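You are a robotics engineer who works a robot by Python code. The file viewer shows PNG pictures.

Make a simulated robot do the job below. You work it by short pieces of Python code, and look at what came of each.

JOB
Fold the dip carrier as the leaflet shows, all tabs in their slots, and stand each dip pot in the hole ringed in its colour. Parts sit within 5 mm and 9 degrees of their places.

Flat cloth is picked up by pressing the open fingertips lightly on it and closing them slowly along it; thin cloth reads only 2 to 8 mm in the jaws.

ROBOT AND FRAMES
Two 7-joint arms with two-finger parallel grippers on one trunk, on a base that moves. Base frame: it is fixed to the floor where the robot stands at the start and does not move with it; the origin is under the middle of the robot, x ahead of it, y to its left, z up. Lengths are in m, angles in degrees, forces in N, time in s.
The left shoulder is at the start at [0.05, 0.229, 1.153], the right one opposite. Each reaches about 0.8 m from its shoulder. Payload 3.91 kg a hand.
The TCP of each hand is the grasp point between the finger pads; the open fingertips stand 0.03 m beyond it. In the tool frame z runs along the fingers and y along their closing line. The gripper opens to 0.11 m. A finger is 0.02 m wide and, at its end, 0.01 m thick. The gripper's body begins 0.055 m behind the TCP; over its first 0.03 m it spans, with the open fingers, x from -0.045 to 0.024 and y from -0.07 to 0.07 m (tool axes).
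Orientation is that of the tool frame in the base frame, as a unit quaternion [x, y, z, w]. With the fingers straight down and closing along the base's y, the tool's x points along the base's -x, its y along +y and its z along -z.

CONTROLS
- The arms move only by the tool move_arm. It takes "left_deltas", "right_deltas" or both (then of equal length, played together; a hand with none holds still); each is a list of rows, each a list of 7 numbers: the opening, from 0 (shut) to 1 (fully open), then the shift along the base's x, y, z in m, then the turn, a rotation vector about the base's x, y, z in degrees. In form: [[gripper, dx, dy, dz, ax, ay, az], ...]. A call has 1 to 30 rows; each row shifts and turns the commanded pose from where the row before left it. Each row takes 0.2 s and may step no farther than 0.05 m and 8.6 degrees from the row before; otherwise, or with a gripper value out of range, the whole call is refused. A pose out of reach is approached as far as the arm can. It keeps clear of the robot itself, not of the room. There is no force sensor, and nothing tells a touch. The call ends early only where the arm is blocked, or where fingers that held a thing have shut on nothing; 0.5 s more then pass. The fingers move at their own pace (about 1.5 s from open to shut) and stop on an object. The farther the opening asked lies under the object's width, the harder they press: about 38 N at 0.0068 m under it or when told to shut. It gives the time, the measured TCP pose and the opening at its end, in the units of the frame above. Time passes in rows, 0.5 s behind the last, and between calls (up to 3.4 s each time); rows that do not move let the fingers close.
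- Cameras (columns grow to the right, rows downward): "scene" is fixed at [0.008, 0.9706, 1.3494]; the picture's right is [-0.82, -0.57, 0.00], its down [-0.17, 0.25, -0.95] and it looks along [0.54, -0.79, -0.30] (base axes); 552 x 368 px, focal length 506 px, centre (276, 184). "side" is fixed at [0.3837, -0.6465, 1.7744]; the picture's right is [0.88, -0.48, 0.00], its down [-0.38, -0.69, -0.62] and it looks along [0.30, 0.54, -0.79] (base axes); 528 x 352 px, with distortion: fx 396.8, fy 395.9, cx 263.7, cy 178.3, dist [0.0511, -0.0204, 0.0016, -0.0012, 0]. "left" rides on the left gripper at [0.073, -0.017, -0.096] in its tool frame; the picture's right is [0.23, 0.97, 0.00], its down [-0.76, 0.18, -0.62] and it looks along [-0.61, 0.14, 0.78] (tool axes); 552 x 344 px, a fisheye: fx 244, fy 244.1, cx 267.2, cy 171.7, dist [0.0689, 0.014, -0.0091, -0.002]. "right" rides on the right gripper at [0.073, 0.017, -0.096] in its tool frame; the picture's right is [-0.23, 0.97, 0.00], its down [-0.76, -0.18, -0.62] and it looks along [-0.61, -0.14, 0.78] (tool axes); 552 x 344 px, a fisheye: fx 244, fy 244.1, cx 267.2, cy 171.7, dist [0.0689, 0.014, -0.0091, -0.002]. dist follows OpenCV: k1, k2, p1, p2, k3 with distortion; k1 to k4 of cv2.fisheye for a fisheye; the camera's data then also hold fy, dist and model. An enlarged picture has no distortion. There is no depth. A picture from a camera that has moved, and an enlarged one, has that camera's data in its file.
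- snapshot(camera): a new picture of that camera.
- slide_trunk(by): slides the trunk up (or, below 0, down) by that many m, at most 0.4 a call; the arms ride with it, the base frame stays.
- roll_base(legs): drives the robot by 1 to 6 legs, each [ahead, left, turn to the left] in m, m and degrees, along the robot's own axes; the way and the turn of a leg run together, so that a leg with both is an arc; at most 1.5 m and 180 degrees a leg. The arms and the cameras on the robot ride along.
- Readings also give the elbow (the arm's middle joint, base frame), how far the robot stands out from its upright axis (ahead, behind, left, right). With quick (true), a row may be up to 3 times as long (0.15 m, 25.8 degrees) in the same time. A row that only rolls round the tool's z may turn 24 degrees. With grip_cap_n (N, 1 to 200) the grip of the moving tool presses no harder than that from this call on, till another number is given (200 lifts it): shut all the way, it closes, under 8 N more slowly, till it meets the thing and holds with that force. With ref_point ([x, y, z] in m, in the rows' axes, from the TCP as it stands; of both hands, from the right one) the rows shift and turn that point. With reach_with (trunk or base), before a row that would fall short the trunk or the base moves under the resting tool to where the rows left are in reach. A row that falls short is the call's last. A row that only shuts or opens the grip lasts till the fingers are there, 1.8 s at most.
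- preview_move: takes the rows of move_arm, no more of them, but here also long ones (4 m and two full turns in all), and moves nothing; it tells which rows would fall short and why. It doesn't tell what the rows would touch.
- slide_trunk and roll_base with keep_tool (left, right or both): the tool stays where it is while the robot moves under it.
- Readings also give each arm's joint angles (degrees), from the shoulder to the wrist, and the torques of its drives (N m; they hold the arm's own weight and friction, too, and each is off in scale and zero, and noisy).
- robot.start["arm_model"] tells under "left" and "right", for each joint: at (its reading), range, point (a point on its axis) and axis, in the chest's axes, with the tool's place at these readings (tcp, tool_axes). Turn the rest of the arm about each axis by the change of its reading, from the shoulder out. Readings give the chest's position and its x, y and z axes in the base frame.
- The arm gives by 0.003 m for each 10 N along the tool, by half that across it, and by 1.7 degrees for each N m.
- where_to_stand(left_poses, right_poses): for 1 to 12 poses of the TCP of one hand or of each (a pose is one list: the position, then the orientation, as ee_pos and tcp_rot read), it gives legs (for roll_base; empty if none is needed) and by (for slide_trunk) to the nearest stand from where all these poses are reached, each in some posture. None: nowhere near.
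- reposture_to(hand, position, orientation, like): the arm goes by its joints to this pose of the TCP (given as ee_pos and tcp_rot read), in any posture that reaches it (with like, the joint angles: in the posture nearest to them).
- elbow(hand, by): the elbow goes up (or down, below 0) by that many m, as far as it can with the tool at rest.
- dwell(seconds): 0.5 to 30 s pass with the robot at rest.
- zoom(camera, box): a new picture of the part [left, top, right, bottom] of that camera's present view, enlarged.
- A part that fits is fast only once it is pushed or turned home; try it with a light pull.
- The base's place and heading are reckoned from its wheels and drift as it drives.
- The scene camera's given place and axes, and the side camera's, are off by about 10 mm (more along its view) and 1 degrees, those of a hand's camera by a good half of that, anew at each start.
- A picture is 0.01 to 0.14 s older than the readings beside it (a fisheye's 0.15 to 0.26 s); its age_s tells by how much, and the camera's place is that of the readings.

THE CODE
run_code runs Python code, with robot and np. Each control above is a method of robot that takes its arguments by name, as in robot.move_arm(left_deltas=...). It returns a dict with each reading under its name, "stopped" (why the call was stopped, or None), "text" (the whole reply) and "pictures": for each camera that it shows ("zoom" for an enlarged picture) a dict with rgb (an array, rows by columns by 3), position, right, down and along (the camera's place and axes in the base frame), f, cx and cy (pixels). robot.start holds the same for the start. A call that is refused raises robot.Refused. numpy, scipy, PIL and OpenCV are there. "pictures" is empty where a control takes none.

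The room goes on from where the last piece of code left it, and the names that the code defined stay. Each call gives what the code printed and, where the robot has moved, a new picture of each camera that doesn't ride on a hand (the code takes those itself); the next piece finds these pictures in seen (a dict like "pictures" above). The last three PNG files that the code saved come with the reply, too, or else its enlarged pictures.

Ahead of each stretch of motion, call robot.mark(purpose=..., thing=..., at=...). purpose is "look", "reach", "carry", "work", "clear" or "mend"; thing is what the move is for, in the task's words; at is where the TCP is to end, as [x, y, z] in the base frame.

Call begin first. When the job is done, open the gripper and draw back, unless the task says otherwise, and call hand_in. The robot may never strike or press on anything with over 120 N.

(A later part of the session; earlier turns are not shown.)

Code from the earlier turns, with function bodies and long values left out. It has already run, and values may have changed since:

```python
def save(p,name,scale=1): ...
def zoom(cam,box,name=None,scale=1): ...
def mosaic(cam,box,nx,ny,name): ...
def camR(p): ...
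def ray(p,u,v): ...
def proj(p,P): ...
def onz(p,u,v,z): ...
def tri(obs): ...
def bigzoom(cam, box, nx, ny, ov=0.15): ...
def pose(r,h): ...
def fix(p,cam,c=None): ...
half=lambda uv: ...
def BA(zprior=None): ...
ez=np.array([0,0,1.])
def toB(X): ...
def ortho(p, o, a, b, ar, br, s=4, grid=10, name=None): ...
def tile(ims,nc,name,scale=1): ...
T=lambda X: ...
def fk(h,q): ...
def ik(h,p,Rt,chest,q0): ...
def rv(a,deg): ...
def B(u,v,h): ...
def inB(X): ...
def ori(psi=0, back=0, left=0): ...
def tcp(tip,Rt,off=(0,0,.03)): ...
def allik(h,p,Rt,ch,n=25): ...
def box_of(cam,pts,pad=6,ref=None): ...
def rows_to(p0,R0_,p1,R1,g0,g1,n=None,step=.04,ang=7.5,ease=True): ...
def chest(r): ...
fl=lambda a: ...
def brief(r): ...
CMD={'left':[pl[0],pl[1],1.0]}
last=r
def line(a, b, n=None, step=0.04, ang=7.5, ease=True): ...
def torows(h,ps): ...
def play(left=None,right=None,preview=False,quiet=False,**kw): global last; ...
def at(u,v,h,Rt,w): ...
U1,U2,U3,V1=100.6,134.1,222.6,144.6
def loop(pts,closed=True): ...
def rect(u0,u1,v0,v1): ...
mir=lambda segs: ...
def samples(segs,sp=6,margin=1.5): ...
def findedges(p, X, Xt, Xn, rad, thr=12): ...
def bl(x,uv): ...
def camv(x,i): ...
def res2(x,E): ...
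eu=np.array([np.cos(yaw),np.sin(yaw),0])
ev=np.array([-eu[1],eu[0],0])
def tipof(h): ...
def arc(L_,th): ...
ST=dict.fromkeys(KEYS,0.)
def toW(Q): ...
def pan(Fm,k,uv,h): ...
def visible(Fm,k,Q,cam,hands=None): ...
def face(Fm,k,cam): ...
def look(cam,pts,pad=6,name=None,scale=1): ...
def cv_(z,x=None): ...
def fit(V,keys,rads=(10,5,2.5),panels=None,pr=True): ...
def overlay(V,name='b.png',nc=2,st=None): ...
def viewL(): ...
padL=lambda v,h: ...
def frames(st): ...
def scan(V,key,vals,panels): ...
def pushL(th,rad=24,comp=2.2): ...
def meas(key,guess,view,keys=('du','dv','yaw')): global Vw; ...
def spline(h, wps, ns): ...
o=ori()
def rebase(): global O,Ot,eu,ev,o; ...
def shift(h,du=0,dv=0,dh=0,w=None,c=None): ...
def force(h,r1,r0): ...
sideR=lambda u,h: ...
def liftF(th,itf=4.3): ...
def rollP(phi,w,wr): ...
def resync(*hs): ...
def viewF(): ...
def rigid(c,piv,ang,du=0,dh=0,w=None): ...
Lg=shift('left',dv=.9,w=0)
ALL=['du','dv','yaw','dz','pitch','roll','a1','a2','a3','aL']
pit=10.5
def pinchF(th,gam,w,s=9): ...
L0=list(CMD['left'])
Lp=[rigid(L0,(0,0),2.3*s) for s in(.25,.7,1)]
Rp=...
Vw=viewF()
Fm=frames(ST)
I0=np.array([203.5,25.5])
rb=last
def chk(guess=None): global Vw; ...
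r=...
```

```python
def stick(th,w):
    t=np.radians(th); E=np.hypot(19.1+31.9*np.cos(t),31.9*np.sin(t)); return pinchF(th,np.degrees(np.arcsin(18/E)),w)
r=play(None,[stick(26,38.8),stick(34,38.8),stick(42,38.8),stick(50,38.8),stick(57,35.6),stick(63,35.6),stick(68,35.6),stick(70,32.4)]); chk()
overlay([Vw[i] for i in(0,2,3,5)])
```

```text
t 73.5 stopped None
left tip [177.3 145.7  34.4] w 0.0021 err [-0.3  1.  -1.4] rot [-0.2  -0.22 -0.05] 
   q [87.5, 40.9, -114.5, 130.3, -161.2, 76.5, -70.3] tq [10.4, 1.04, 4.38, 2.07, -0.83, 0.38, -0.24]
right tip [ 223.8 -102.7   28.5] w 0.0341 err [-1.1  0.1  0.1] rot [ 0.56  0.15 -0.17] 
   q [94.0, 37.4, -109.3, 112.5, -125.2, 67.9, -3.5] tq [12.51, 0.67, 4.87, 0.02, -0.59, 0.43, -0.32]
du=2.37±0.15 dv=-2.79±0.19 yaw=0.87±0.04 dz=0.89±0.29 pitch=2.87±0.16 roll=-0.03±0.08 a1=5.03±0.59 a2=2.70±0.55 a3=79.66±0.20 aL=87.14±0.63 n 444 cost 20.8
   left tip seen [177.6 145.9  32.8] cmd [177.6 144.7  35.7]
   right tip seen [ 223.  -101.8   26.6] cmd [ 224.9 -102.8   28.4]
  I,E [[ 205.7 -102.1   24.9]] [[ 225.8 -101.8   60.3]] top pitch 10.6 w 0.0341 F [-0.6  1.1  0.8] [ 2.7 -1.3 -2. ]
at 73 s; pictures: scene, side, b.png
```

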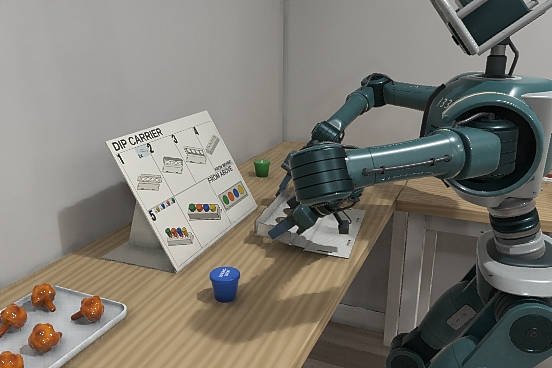

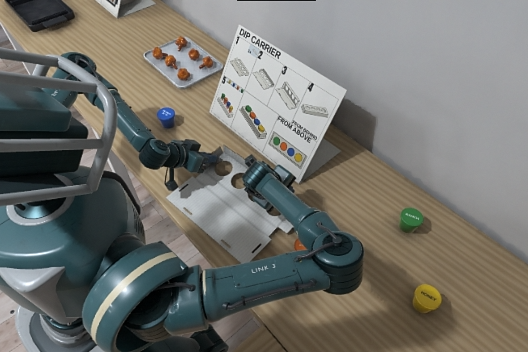

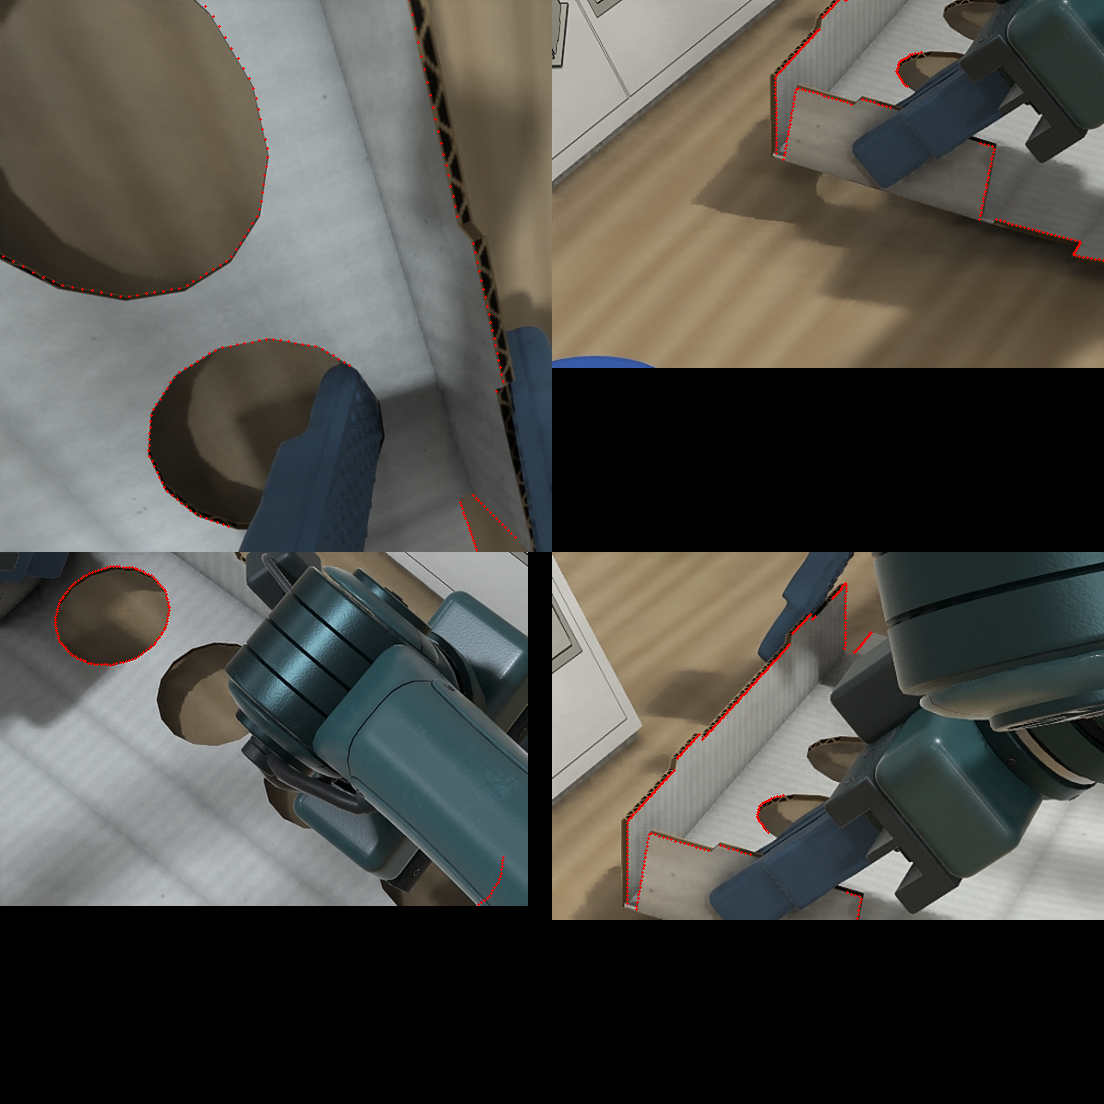

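```python
def pe(u,v,h,phi,w,wr=None):
    t=np.radians(phi); wr=w if wr is None else wr; return at(u-np.cos(t)*wr/2,v,h-np.sin(t)*wr/2,ori(-90,phi),w)
Rl=rv(eu,-2); ph=B(180,V1,1.5)
Ld=[ph+Rl.apply(Lg[0]-ph)+(-ev*1.2+ez*(.9-2))/1000,Rl*Lg[1],0.]
Lp=[CMD['left']]*2+line(CMD['left'],Ld,n=6)
Rp=[pe(246,-102.5,38,27,44),pe(253,-102.5,38,23,56),pe(258,-102.5,35,18,68),pe(260,-102.5,31,13,78),pe(260,-102.5,28,9,88),pe(260,-102.5,26,7.5,88),pe(260,-101,26,7.5,88),pe(260,-96,26,7.5,88),pe(259,-86,25,7.5,88),pe(258.5,-76,23,7.5,88),pe(258.5,-71,21,7.5,88)]
r=play(Lp,Rp)
def viewF():
    return [look('right',[B(160,-100,3),B(255,-100,3),B(255,10,3),B(160,10,3),B(225,-30,36),B(255,-30,25)],0),look('left',[B(140,160,3),B(262,160,3),B(262,70,3),B(140,70,3),B(222,150,36),B(140,150,36)],0),look('scene',[B(205,125,10)],30),look('side',[B(195,50,10)],28),look('scene',[B(60,120,3)],30),look('scene',[B(215,-60,10)],28),look('side',[B(50,-20,3)],30)]
ST.update(dz=0,roll=0,pitch=0,a1=0,a2=0,du=.5,dv=0,yaw=.2)
FL=['du','dv','yaw','aL','a3']
Vw=viewF(); fit(Vw,['du','dv','yaw'],(14,8,3),['base','top']); scan(Vw,'a3',np.arange(0,70,1.5),['front']); fit(Vw,FL,(10,5,2)); overlay([Vw[i] for i in(0,2,3,5)])
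```

```text
t 75.9 stopped None
left tip [181.3 146.5  15.7] w 0.0021 err [0.2 1.3 0.8] rot [ 0.19 -0.25 -0.01] 
   q [88.9, 41.7, -112.8, 125.5, -148.1, 68.3, -76.0] tq [9.0, 0.4, 3.51, 1.67, -0.31, -0.16, -0.03]
right tip [213.1 -70.9  15.7] w 0.0882 err [-1.7  0.1  0.4] rot [ 0.16  0.09 -0.15] 
   q [92.3, 27.6, -104.3, 93.3, -95.8, 73.6, -22.3] tq [13.7, -0.16, 5.64, 0.03, -0.16, -0.14, 0.0]
du=1.12±0.12 dv=-0.37±0.27 yaw=0.16±0.04 n 282 cost 33.1
   left tip seen [181.6 146.8  13.8] cmd [181.1 145.2  14.8]
   right tip seen [214.5 -73.4  15.7] cmd [214.9 -71.   15.3]
du=1.13±0.12 dv=-0.28±0.23 yaw=0.18±0.03 aL=87.34±0.56 a3=40.43±0.50 n 434 cost 42.7
   left tip seen [181.8 146.3  13.3] cmd [181.1 145.2  14.8]
   right tip seen [214.1 -73.7  14.5] cmd [214.9 -71.   15.3]
at 76 s; pictures: scene, side, b.png
```

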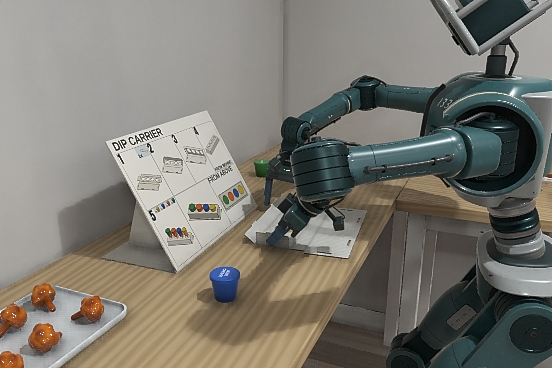

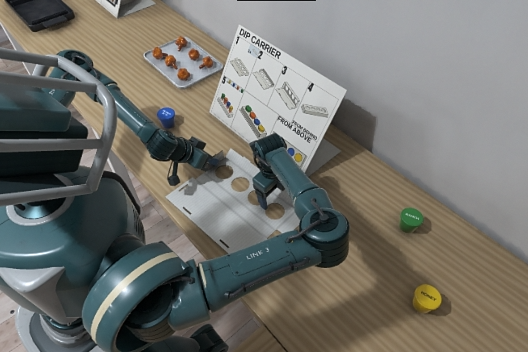

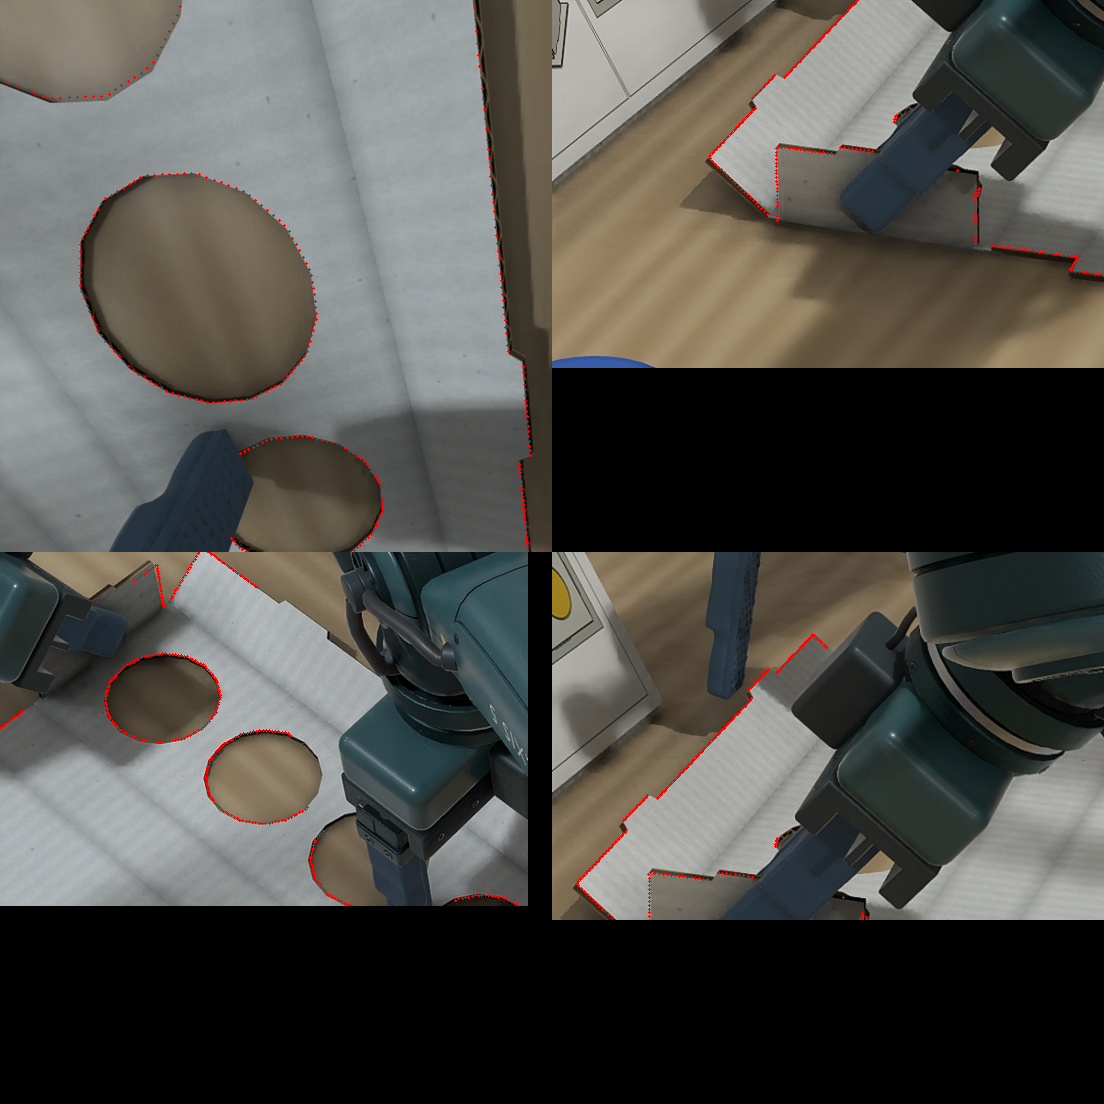

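```python
fit(Vw,ALL,(5,3,2)); ST.update(dz=0,roll=0,pitch=0,a1=0,a2=0); rebase(); rb=last
UT=160.5
def thumbgeo(th,s=7,L_=35.3):
    t=np.radians(th); d,h=arc(L_,th); D=np.array([U3+d-UT,h-3]); w=np.sqrt(D@D-s*s)-10; ph=np.arctan2(D[1],D[0])-np.arctan2(s,w+10)
    if th-np.degrees(ph)>90:
        d,h=arc(L_-s,th); D=np.array([U3+d-UT,h-3]); w=np.linalg.norm(D)-10; ph=np.arctan2(D[1],D[0])
    return w,ph
def thumb(th,w=None,press=7,wg=None):
    w0,ph=thumbgeo(th); wg=w0 if wg is None else wg
    return at(UT+(10+wg/2)*np.cos(ph),-70,3+(10+wg/2)*np.sin(ph)-press,ori(-90,np.degrees(ph)+wg/88),w0 if w is None else w)
tt=np.arange(39,172,.25); ww=np.array([thumbgeo(t)[0] for t in tt]); thw=lambda w:float(np.interp(-w,-ww,tt))
def seq(ws,wprev):
    out=[]
    for w in ws: out.append(thumb(thw(w),wprev)); wprev=w
    return out+[thumb(thw(w),w)]
robot.mark(purpose='work',thing='dip carrier, front wall',at=fl(thumb(171)[0]))
print([(w,thw(w)) for w in range(83,24,-4)])
r=play(None,[thumb(39,88,1,88),thumb(39,88,1,85),thumb(39,83,3,83),thumb(39,83,7,83)]+seq([79,75,71,67,63,59,55,51],83))
def chk(guess=None,keys=FL):
    global Vw
    Vw=viewF()
    if guess is not None: ST['a3']=guess
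    fit(Vw,['du','dv','yaw'],(10,5,2),['base','top'],False); scan(Vw,'a3',np.arange(guess-24,guess+13,2),['front'])
    fit(Vw,keys,(8,4,2)); print('  w',last['right_grip_width'],'F',force('left',last,rb),force('right',last,rb)); return ST['a3']
chk(thw(51)); overlay([Vw[i] for i in(0,2,3,5)])
```

```text
du=0.43±0.15 dv=0.11±0.21 yaw=0.09±0.04 dz=2.19±0.31 pitch=-1.04±0.16 roll=-0.10±0.08 a1=-0.02±0.63 a2=1.83±0.61 a3=38.84±0.45 aL=86.72±0.53 n 459 cost 20.4
   left tip seen [181.1 146.5  13.6] cmd [181.1 145.2  14.8]
   right tip seen [213.6 -73.6  15.3] cmd [214.9 -71.   15.3]
[(83, 39.0), (79, 50.338766637060374), (75, 61.46681485947436), (71, 71.02581094055462), (67, 79.60437785938754), (63, 87.5099098077662), (59, 94.92915429113437), (55, 101.98893881661532), (51, 108.78304319630185), (47, 115.38758244068768), (43, 123.40218658263952), (39, 131.60070213959665), (35, 140.14702125424213), (31, 149.49637482557728), (27, 160.91701236189914)]
t 78.6 stopped None
left tip [180.5 146.2  15.3] w 0.0021 err [-0.4  1.5  0.4] rot [0.11 0.13 0.03] 
   q [89.3, 41.8, -112.7, 125.6, -147.2, 68.3, -76.3] tq [9.0, 0.21, 4.11, 2.32, -0.32, -0.18, 0.01]
right tip [196.5 -70.3  20.6] w 0.0519 err [ 3.9 -0.3  9.4] rot [ 0.12 -1.27 -0.35] 
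   q [95.0, 31.4, -110.3, 113.0, -121.6, 70.5, 1.4] tq [3.46, -2.91, -0.78, 3.36, 2.37, -0.53, 0.08]
du=0.37±0.12 dv=-3.44±0.32 yaw=0.18±0.04 aL=81.66±0.45 a3=97.44±0.21 n 337 cost 29.0
   left tip seen [180.5 145.   14.4] cmd [180.9 144.8  14.8]
   right tip seen [197.8 -72.7  19.2] cmd [192.6 -70.   11.2]
  w 0.0519 F [-1.7  0.   2. ] [ -5.8   2.2 -18.2]
at 79 s; pictures: scene, side, b.png
```

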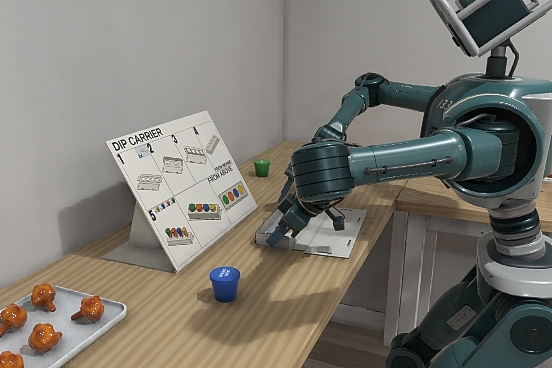

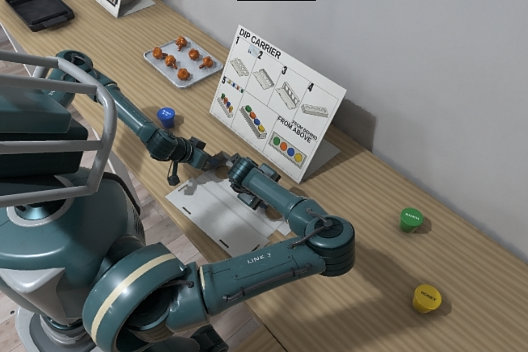

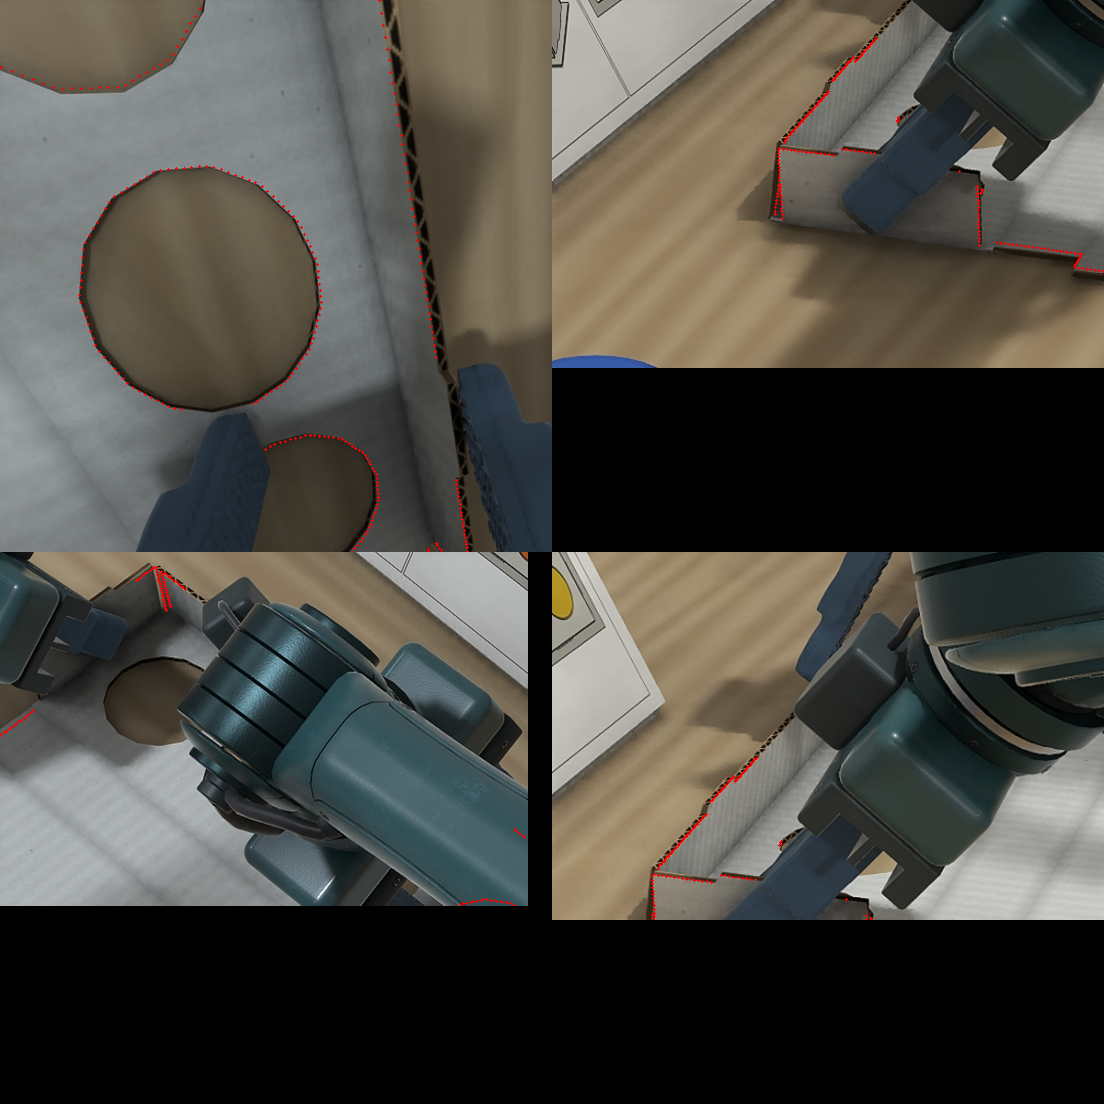

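```python
ST.update(dz=2,pitch=-1,a2=1,dv=0,aL=86); fit(Vw,ALL,(8,4,2))
tile([look('side',[B(217,144,25)],9),look('scene',[B(217,144,22)],12),look('left',[B(217,144,25)],22),look('right',[B(217,-62,33)],30)],2,'a.png')
```

```text
du=-0.69±0.15 dv=-0.12±0.22 yaw=0.01±0.05 dz=3.31±0.33 pitch=-1.37±0.16 roll=-0.20±0.11 a1=-0.01±0.62 a2=1.46±0.61 a3=96.11±0.24 aL=86.48±0.76 n 385 cost 18.4
   left tip seen [180.6 146.6  13.4] cmd [180.9 144.8  14.8]
   right tip seen [196.8 -69.9  20.4] cmd [192.6 -70.   11.2]
at 79 s; pictures: a.png
```

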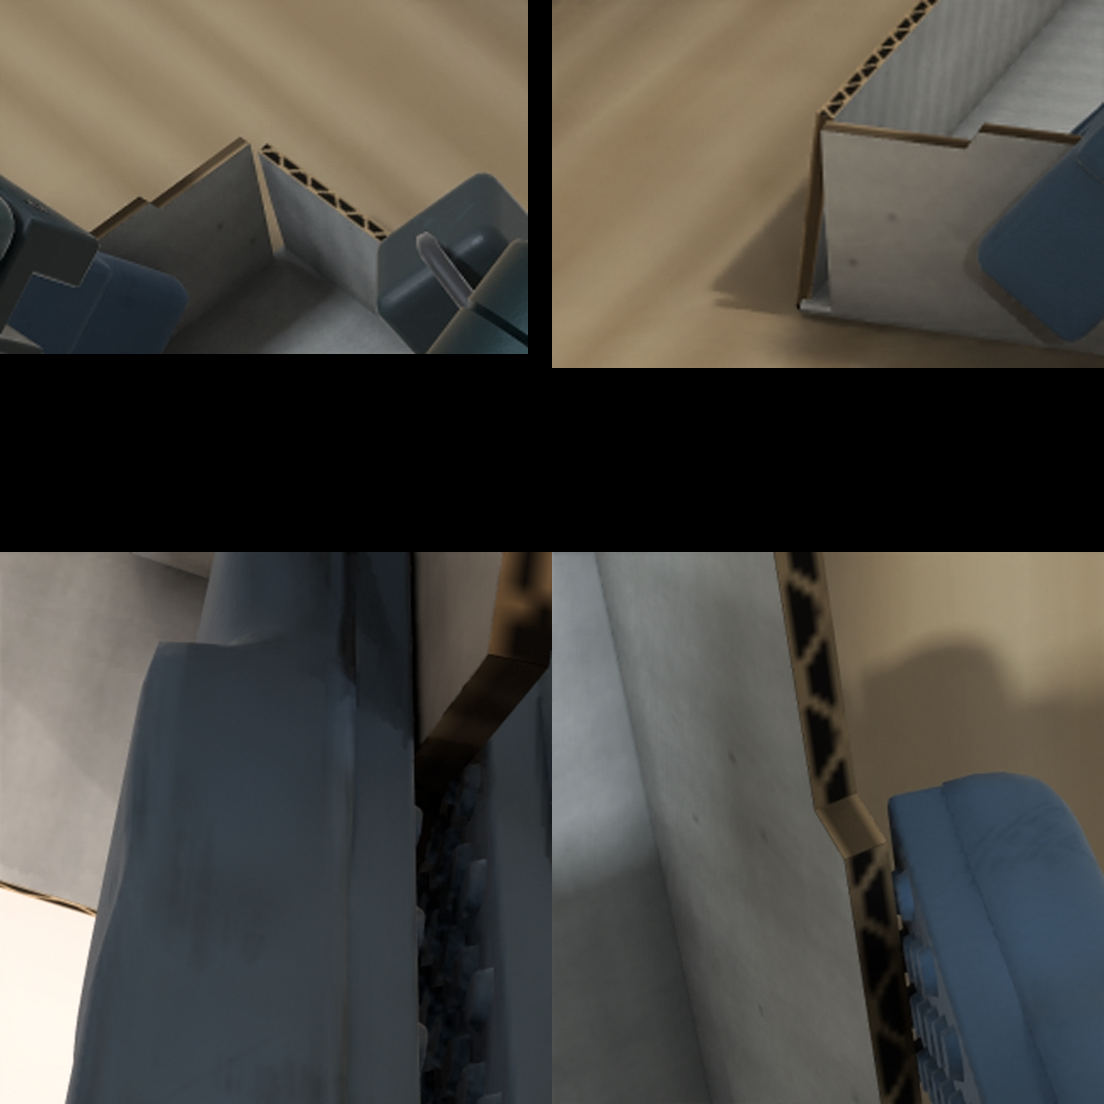

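```python
UT=163.3; ww=np.array([thumbgeo(t)[0] for t in tt]); print([(w,round(thw(w))) for w in range(51,20,-4)])
r=play(None,seq([47,43,39,35],51))
chk(thw(35)-3,ALL); overlay([Vw[i] for i in(0,2,3,5)])
```

```text
[(51, 105), (47, 112), (43, 118), (39, 126), (35, 135), (31, 143), (27, 153), (23, 166)]
t 79.7 stopped None
left tip [179.5 145.7  14.2] w 0.0021 err [-1.4  1.  -0.6] rot [-0.24 -0.06 -0.44] 
   q [89.2, 42.2, -112.7, 125.9, -147.7, 67.7, -76.4] tq [9.51, 0.45, 4.4, 1.52, -0.36, 0.0, 0.03]
right tip [192.6 -70.2  18.7] w 0.0365 err [ 4.5 -0.2 10.7] rot [ 0.41 -1.89 -0.16] 
   q [94.4, 31.9, -110.6, 114.7, -124.0, 70.5, 3.2] tq [2.74, -1.93, -1.13, 3.64, 2.58, -0.39, 0.04]
du=-4.31±0.15 dv=2.14±0.22 yaw=-1.02±0.05 dz=2.93±0.32 pitch=-1.24±0.17 roll=-0.17±0.12 a1=0.22±0.64 a2=1.67±0.63 a3=111.02±0.23 aL=83.24±0.70 n 351 cost 16.6
   left tip seen [179.6 145.9  13.1] cmd [180.9 144.8  14.8]
   right tip seen [192.4 -69.2  17.9] cmd [188. -70.   8.]
  w 0.0365 F [-0.4  0.6  1.9] [ -6.9   1.1 -18.3]
at 80 s; pictures: scene, side, b.png
```

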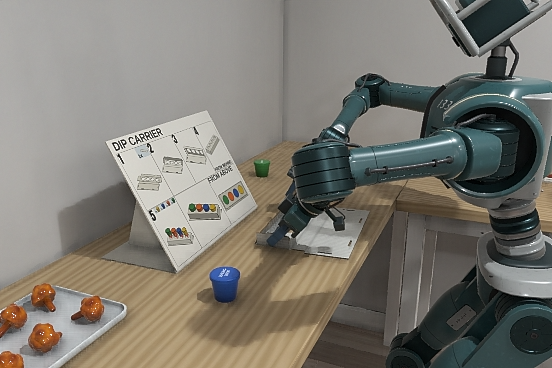

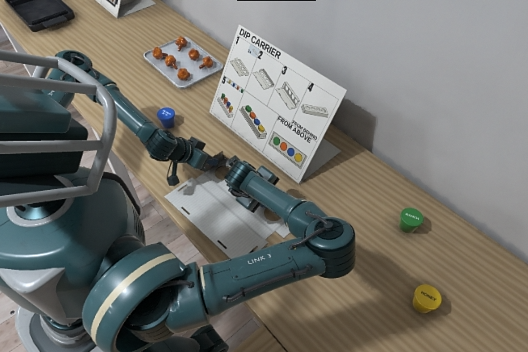

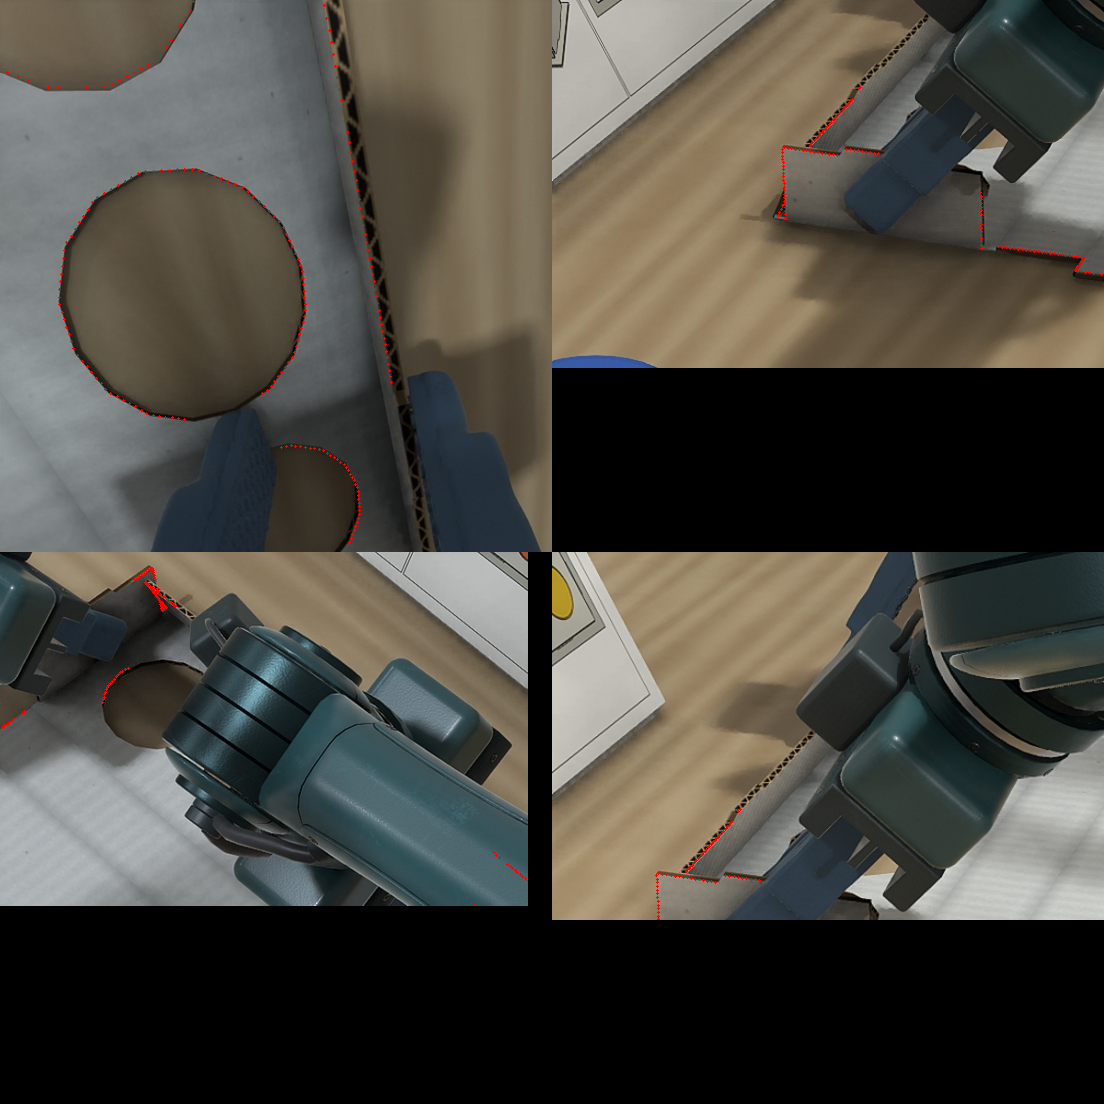

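```python
Fm=frames(ST); c=toW(pan(Fm,'top',[(217,144)],14))
tile([look('side',c,8),look('scene',c,12),look('right',toW(pan(Fm,'top',[(175,-62)],3)),30),look('right',toW(pan(Fm,'front',[(252,-62)],0)),30)],2,'a.png')
```

```text
at 80 s; pictures: a.png
```

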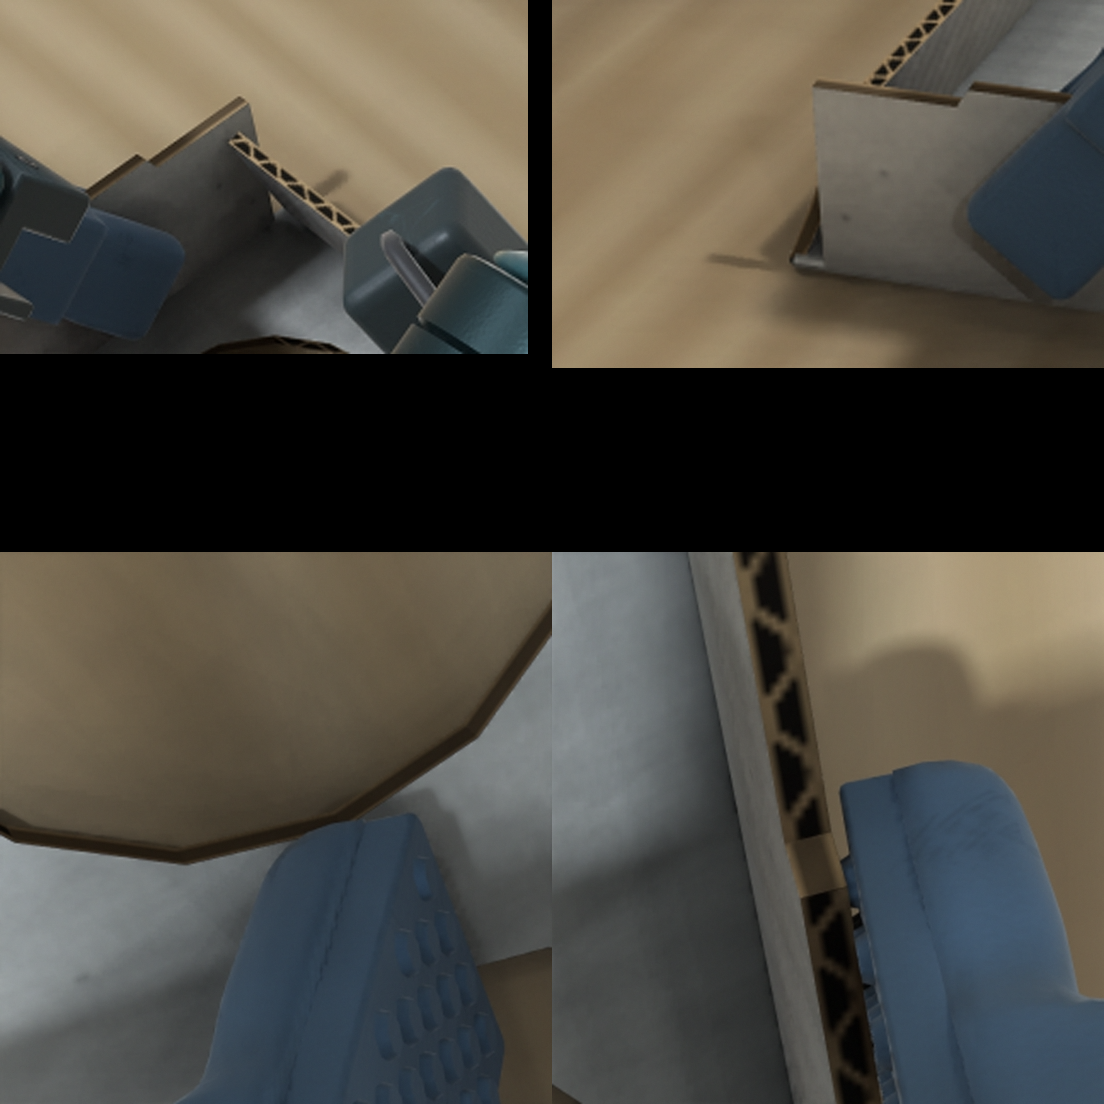

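```python
rebase(); UT=170; ww=np.array([thumbgeo(t)[0] for t in tt]); print([(w,round(thw(w))) for w in(35,42,50,58,66,73)])
vR=inB(CMD['right'][0])[1]
Rp=[shift('right',dv=vR+70,c=c) for c in seq([41,49,57,65,72],35)]
Lp=[CMD['left']]*4+[shift('left',w=22),shift('left',dh=3,w=22),shift('left',dh=12,w=22),shift('left',dh=18,w=22)]
robot.mark(purpose='clear',thing='dip carrier, front wall',at=fl(Rp[-1][0]))
r=play(Lp,Rp,grip_cap_n=200)
ST['aL']=87; chk(62,ALL); overlay([Vw[i] for i in(0,1,2,3)])
```

```text
[(35, 123), (42, 111), (50, 96), (58, 81), (66, 62), (73, 39)]
t 81.7 stopped None
left tip [182.1 147.   32.5] w 0.0223 err [-0.5  1.1 -0.4] rot [-0.05 -0.21  0.01] 
   q [91.7, 42.8, -111.2, 127.4, -144.2, 69.3, -77.6] tq [11.19, 0.93, 5.32, 1.05, -0.68, -0.1, -0.06]
right tip [214.6 -69.1  12.2] w 0.0714 err [-0.7 -0.2  8.1] rot [0.36 0.33 0.19] 
   q [95.0, 28.1, -107.5, 97.1, -97.7, 70.7, -17.6] tq [7.5, -1.43, 1.25, 1.26, 0.48, -0.13, 0.03]
du=-1.36±0.15 dv=0.47±0.21 yaw=-0.15±0.04 dz=2.25±0.30 pitch=-1.02±0.17 roll=-0.11±0.07 a1=0.28±0.60 a2=0.83±0.53 a3=55.80±0.33 aL=85.97±0.50 n 451 cost 21.8
   left tip seen [181.7 146.4  29.4] cmd [182.6 145.9  32.8]
   right tip seen [214.6 -69.1  11.6] cmd [215.3 -68.9   4.2]
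  w 0.0714 F [0.6 0.4 3.8] [ -0.9   1.3 -13.7]
at 82 s; pictures: scene, side, b.png
```

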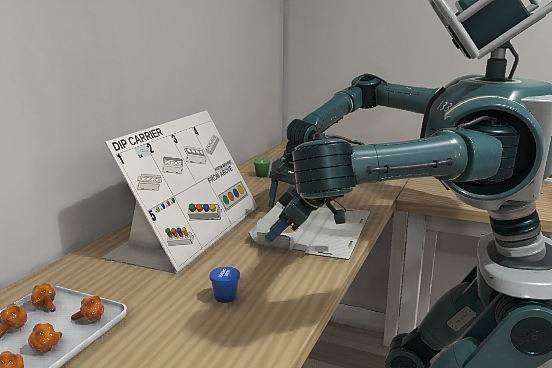

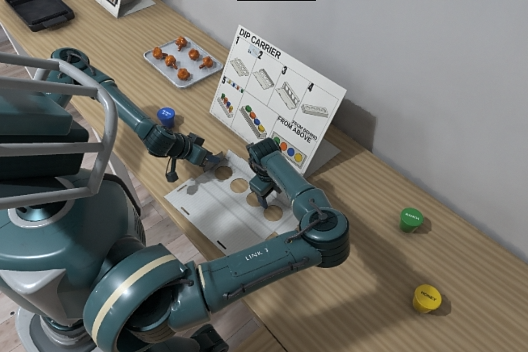

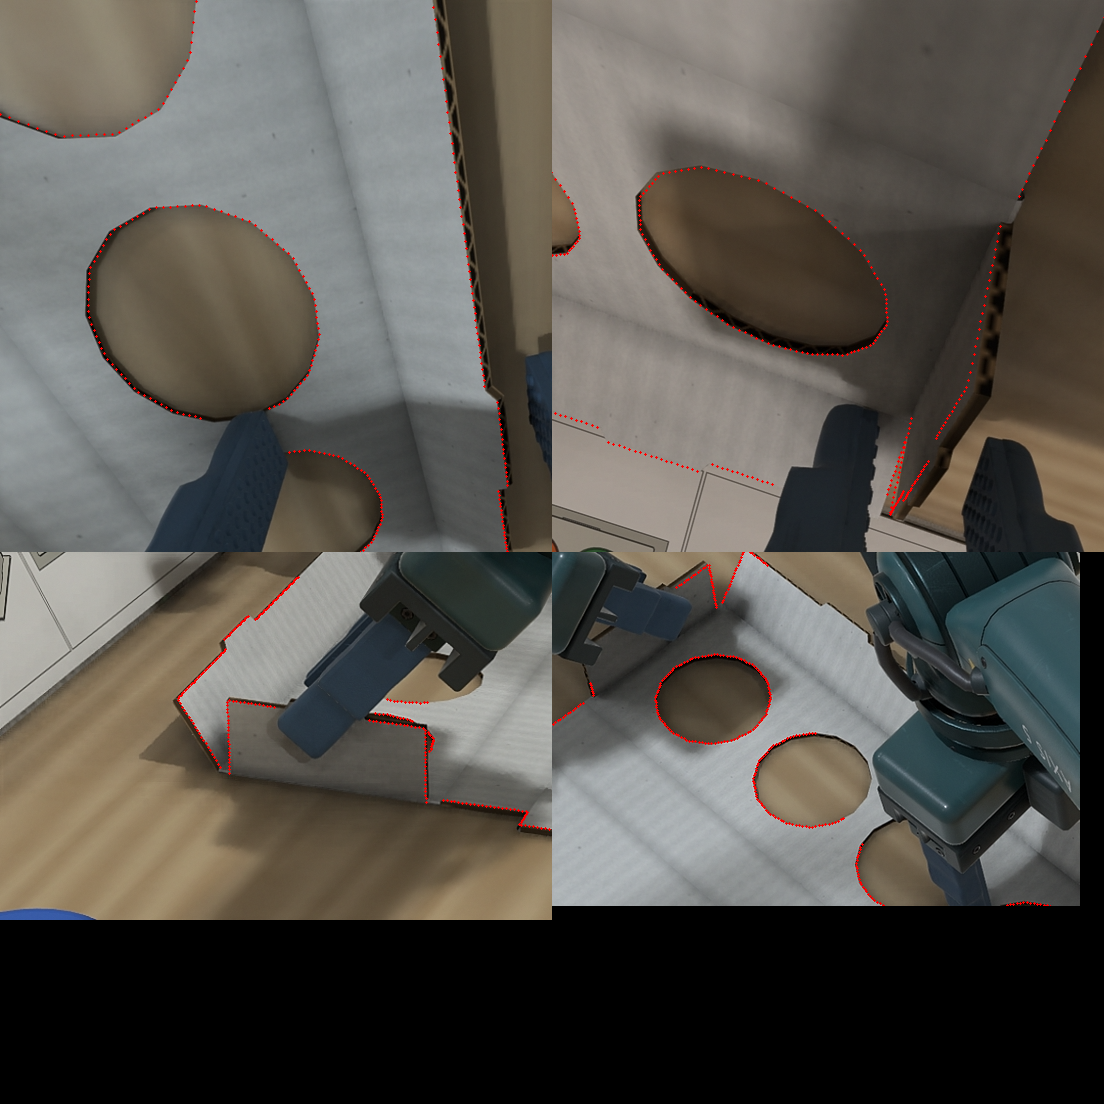

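```python
rebase()
padL=lambda v,h:at(178.3,v-18,h,o,36)
robot.mark(purpose='mend',thing='dip carrier, left end flap',at=fl(pushL(171,28,1)[0]))
Lp=line(CMD['left'],padL(153,30),n=6,ease=False)+[pushL(t,28,1) for t in(92,108,124,138,150,160,165)]
play(Lp,preview=True)
r=play(Lp)
FLb=['du','dv','yaw']
def viewL():
    return [look('left',[B(135,180,3),B(225,180,3),B(225,80,3),B(135,80,3),B(222,150,35)],0),look('scene',[B(170,150,10)],30),look('side',[B(170,135,10)],28)]
def meas(key,guess,view,panel):
    global Vw
    Vw=view(); ST[key]=guess; fit(Vw,FLb+[key],(12,6,3,2),['top','back',panel]); return ST[key]
ST.update(dz=0,pitch=0,roll=0,a1=0,a2=0)
a=meas('aL',165,viewL,'L')
if 160<a<171:
    r=play([pushL(165+171.8-a,28,1)],quiet=True); a=meas('aL',171,viewL,'L')
overlay(Vw)
```

```text
every row is in reach
t 84.6 stopped None
left tip [178.3 100.5  10.3] w 0.0364 err [0.  0.8 0.3] rot [ 0.19 -0.26 -0.01] 
   q [93.1, 24.2, -104.7, 93.7, -88.1, 76.5, -112.6] tq [12.9, 0.48, 4.99, 0.8, -0.06, -0.11, 0.03]
right tip [216.1 -68.9  12.2] w 0.0714 err [-0.7 -0.1  8.1] rot [0.46 0.4  0.2 ] 
   q [95.0, 28.1, -107.5, 97.1, -97.8, 70.6, -17.6] tq [7.16, -1.58, 1.35, 1.14, 0.44, -0.12, 0.0]
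du=-0.30±0.22 dv=-0.14±0.33 yaw=0.04±0.09 aL=166.40±0.33 n 156 cost 8.5
   left tip seen [178.3 101.8  10.1] cmd [178.3  99.7  10. ]
du=-0.31±0.22 dv=-0.02±0.33 yaw=0.04±0.09 aL=171.00±0.34 n 145 cost 5.0
   left tip seen [179.  100.4   7.7] cmd [178.3  99.1   7.5]
at 85 s; pictures: scene, side, b.png
```

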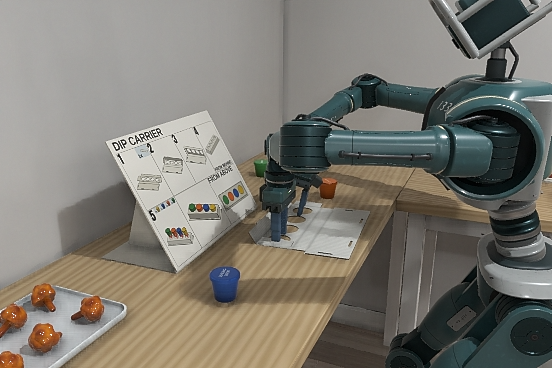

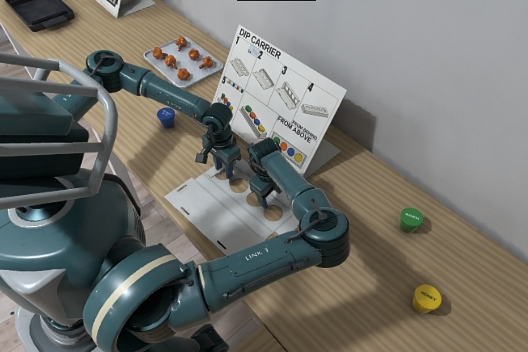

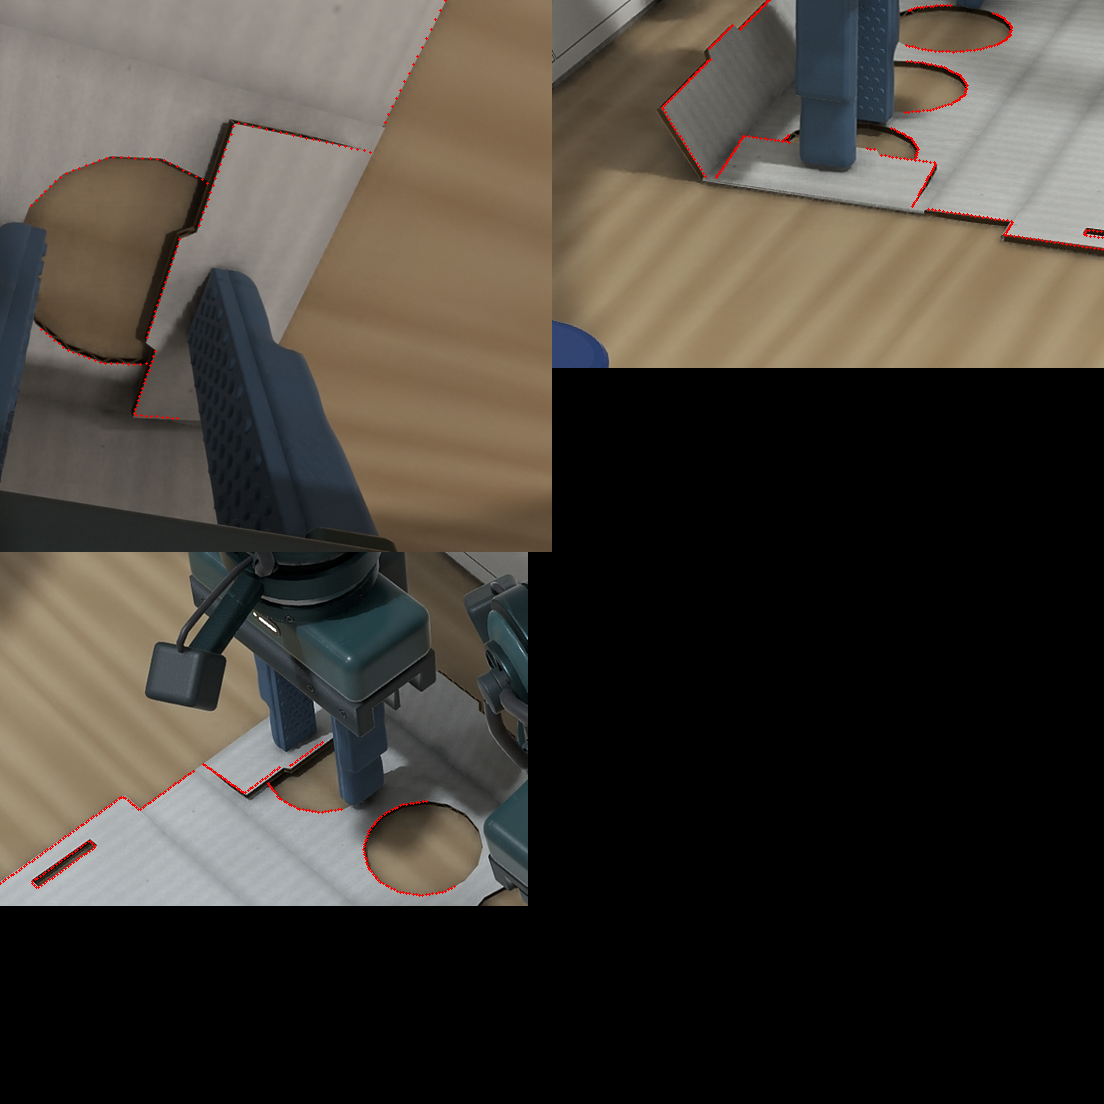

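```python
r=play([pushL(171.2,28,1),pushL(171.2,28,1)]+[pushL(t,28,0) for t in(163,150,135,120,106,96,89)]+[padL(151,30)],quiet=True)
a=meas('aL',89,viewL,'L'); overlay(Vw)
```

```text
du=-0.22±0.20 dv=-0.09±0.30 yaw=0.06±0.08 aL=94.31±0.37 n 144 cost 9.6
   left tip seen [181.1 132.1  28. ] cmd [178.3 133.   30. ]
at 88 s; pictures: scene, side, b.png
```

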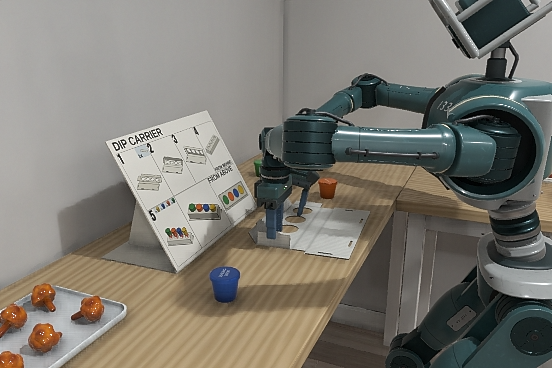

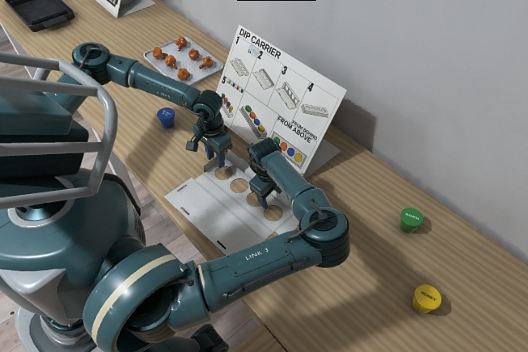

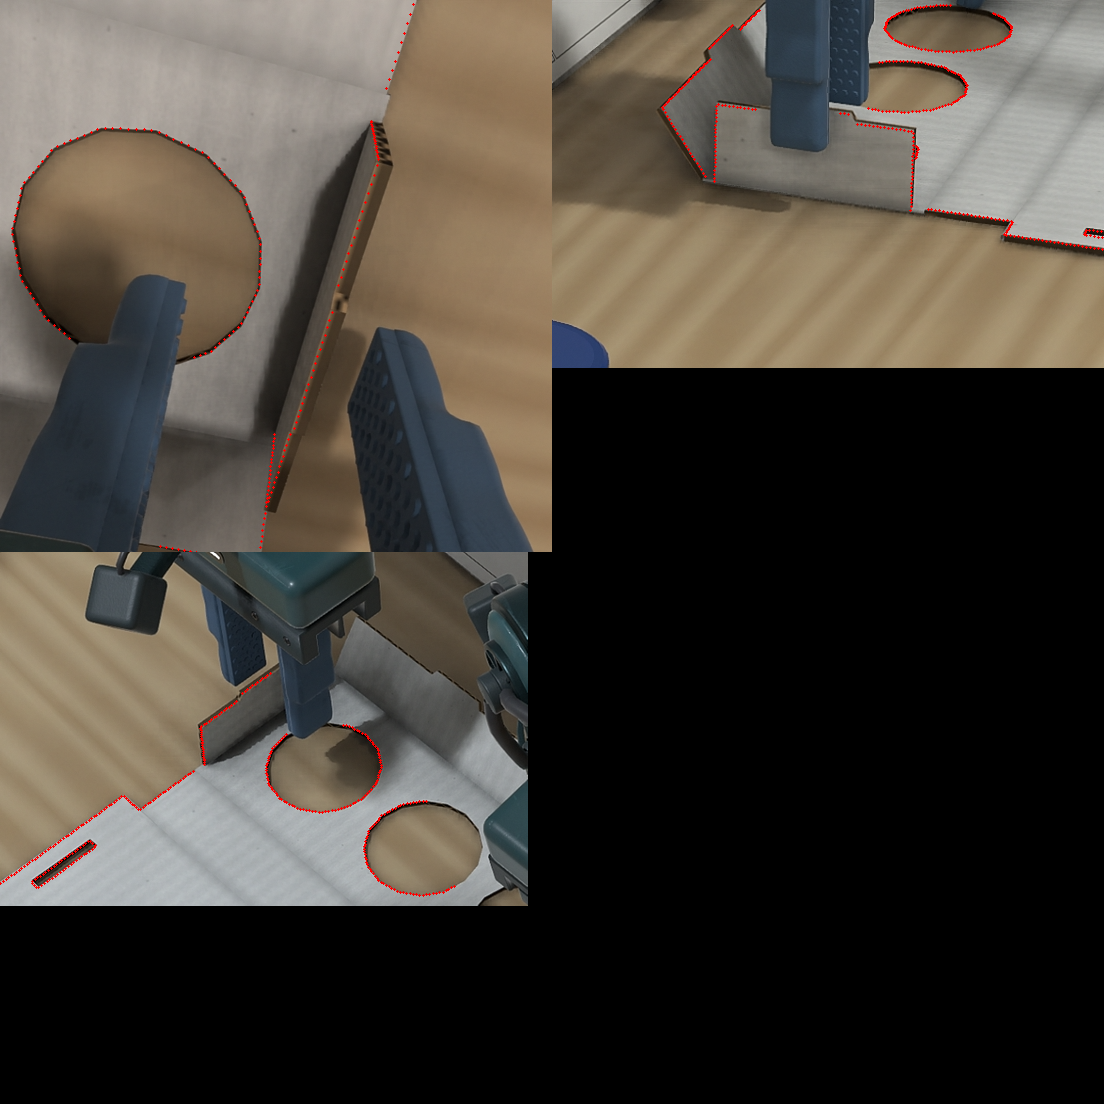

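```python
inL=lambda v:at(178.3,v+8,30,o,16)
r=play([inL(131),inL(138),inL(142),inL(144)],quiet=True); a=meas('aL',90,viewL,'L')
if a>89.6:
    r=play([inL(144+(a-89)*.5)],quiet=True); a=meas('aL',89,viewL,'L')
Vh=Vw; vpush=inB(CMD['left'][0])[1]-8
r=play([inL(141),inL(138)],quiet=True); a=meas('aL',91,viewL,'L'); overlay([Vh[0],Vw[0],Vw[1],Vw[2]]); print(vpush)
```

```text
du=-0.22±0.20 dv=0.05±0.30 yaw=0.02±0.08 aL=91.55±0.54 n 143 cost 6.7
   left tip seen [177.7 151.9  28.7] cmd [178.3 152.   30. ]
du=-0.26±0.20 dv=0.07±0.29 yaw=-0.00±0.08 aL=88.77±0.59 n 143 cost 7.9
   left tip seen [179.6 153.1  28.3] cmd [178.3 153.3  30. ]
du=-0.23±0.20 dv=-0.03±0.29 yaw=0.01±0.07 aL=86.48±0.53 n 140 cost 5.9
   left tip seen [179.2 147.8  29. ] cmd [178.3 146.   30. ]
145.27672777716748
at 90 s; pictures: scene, side, b.png
```

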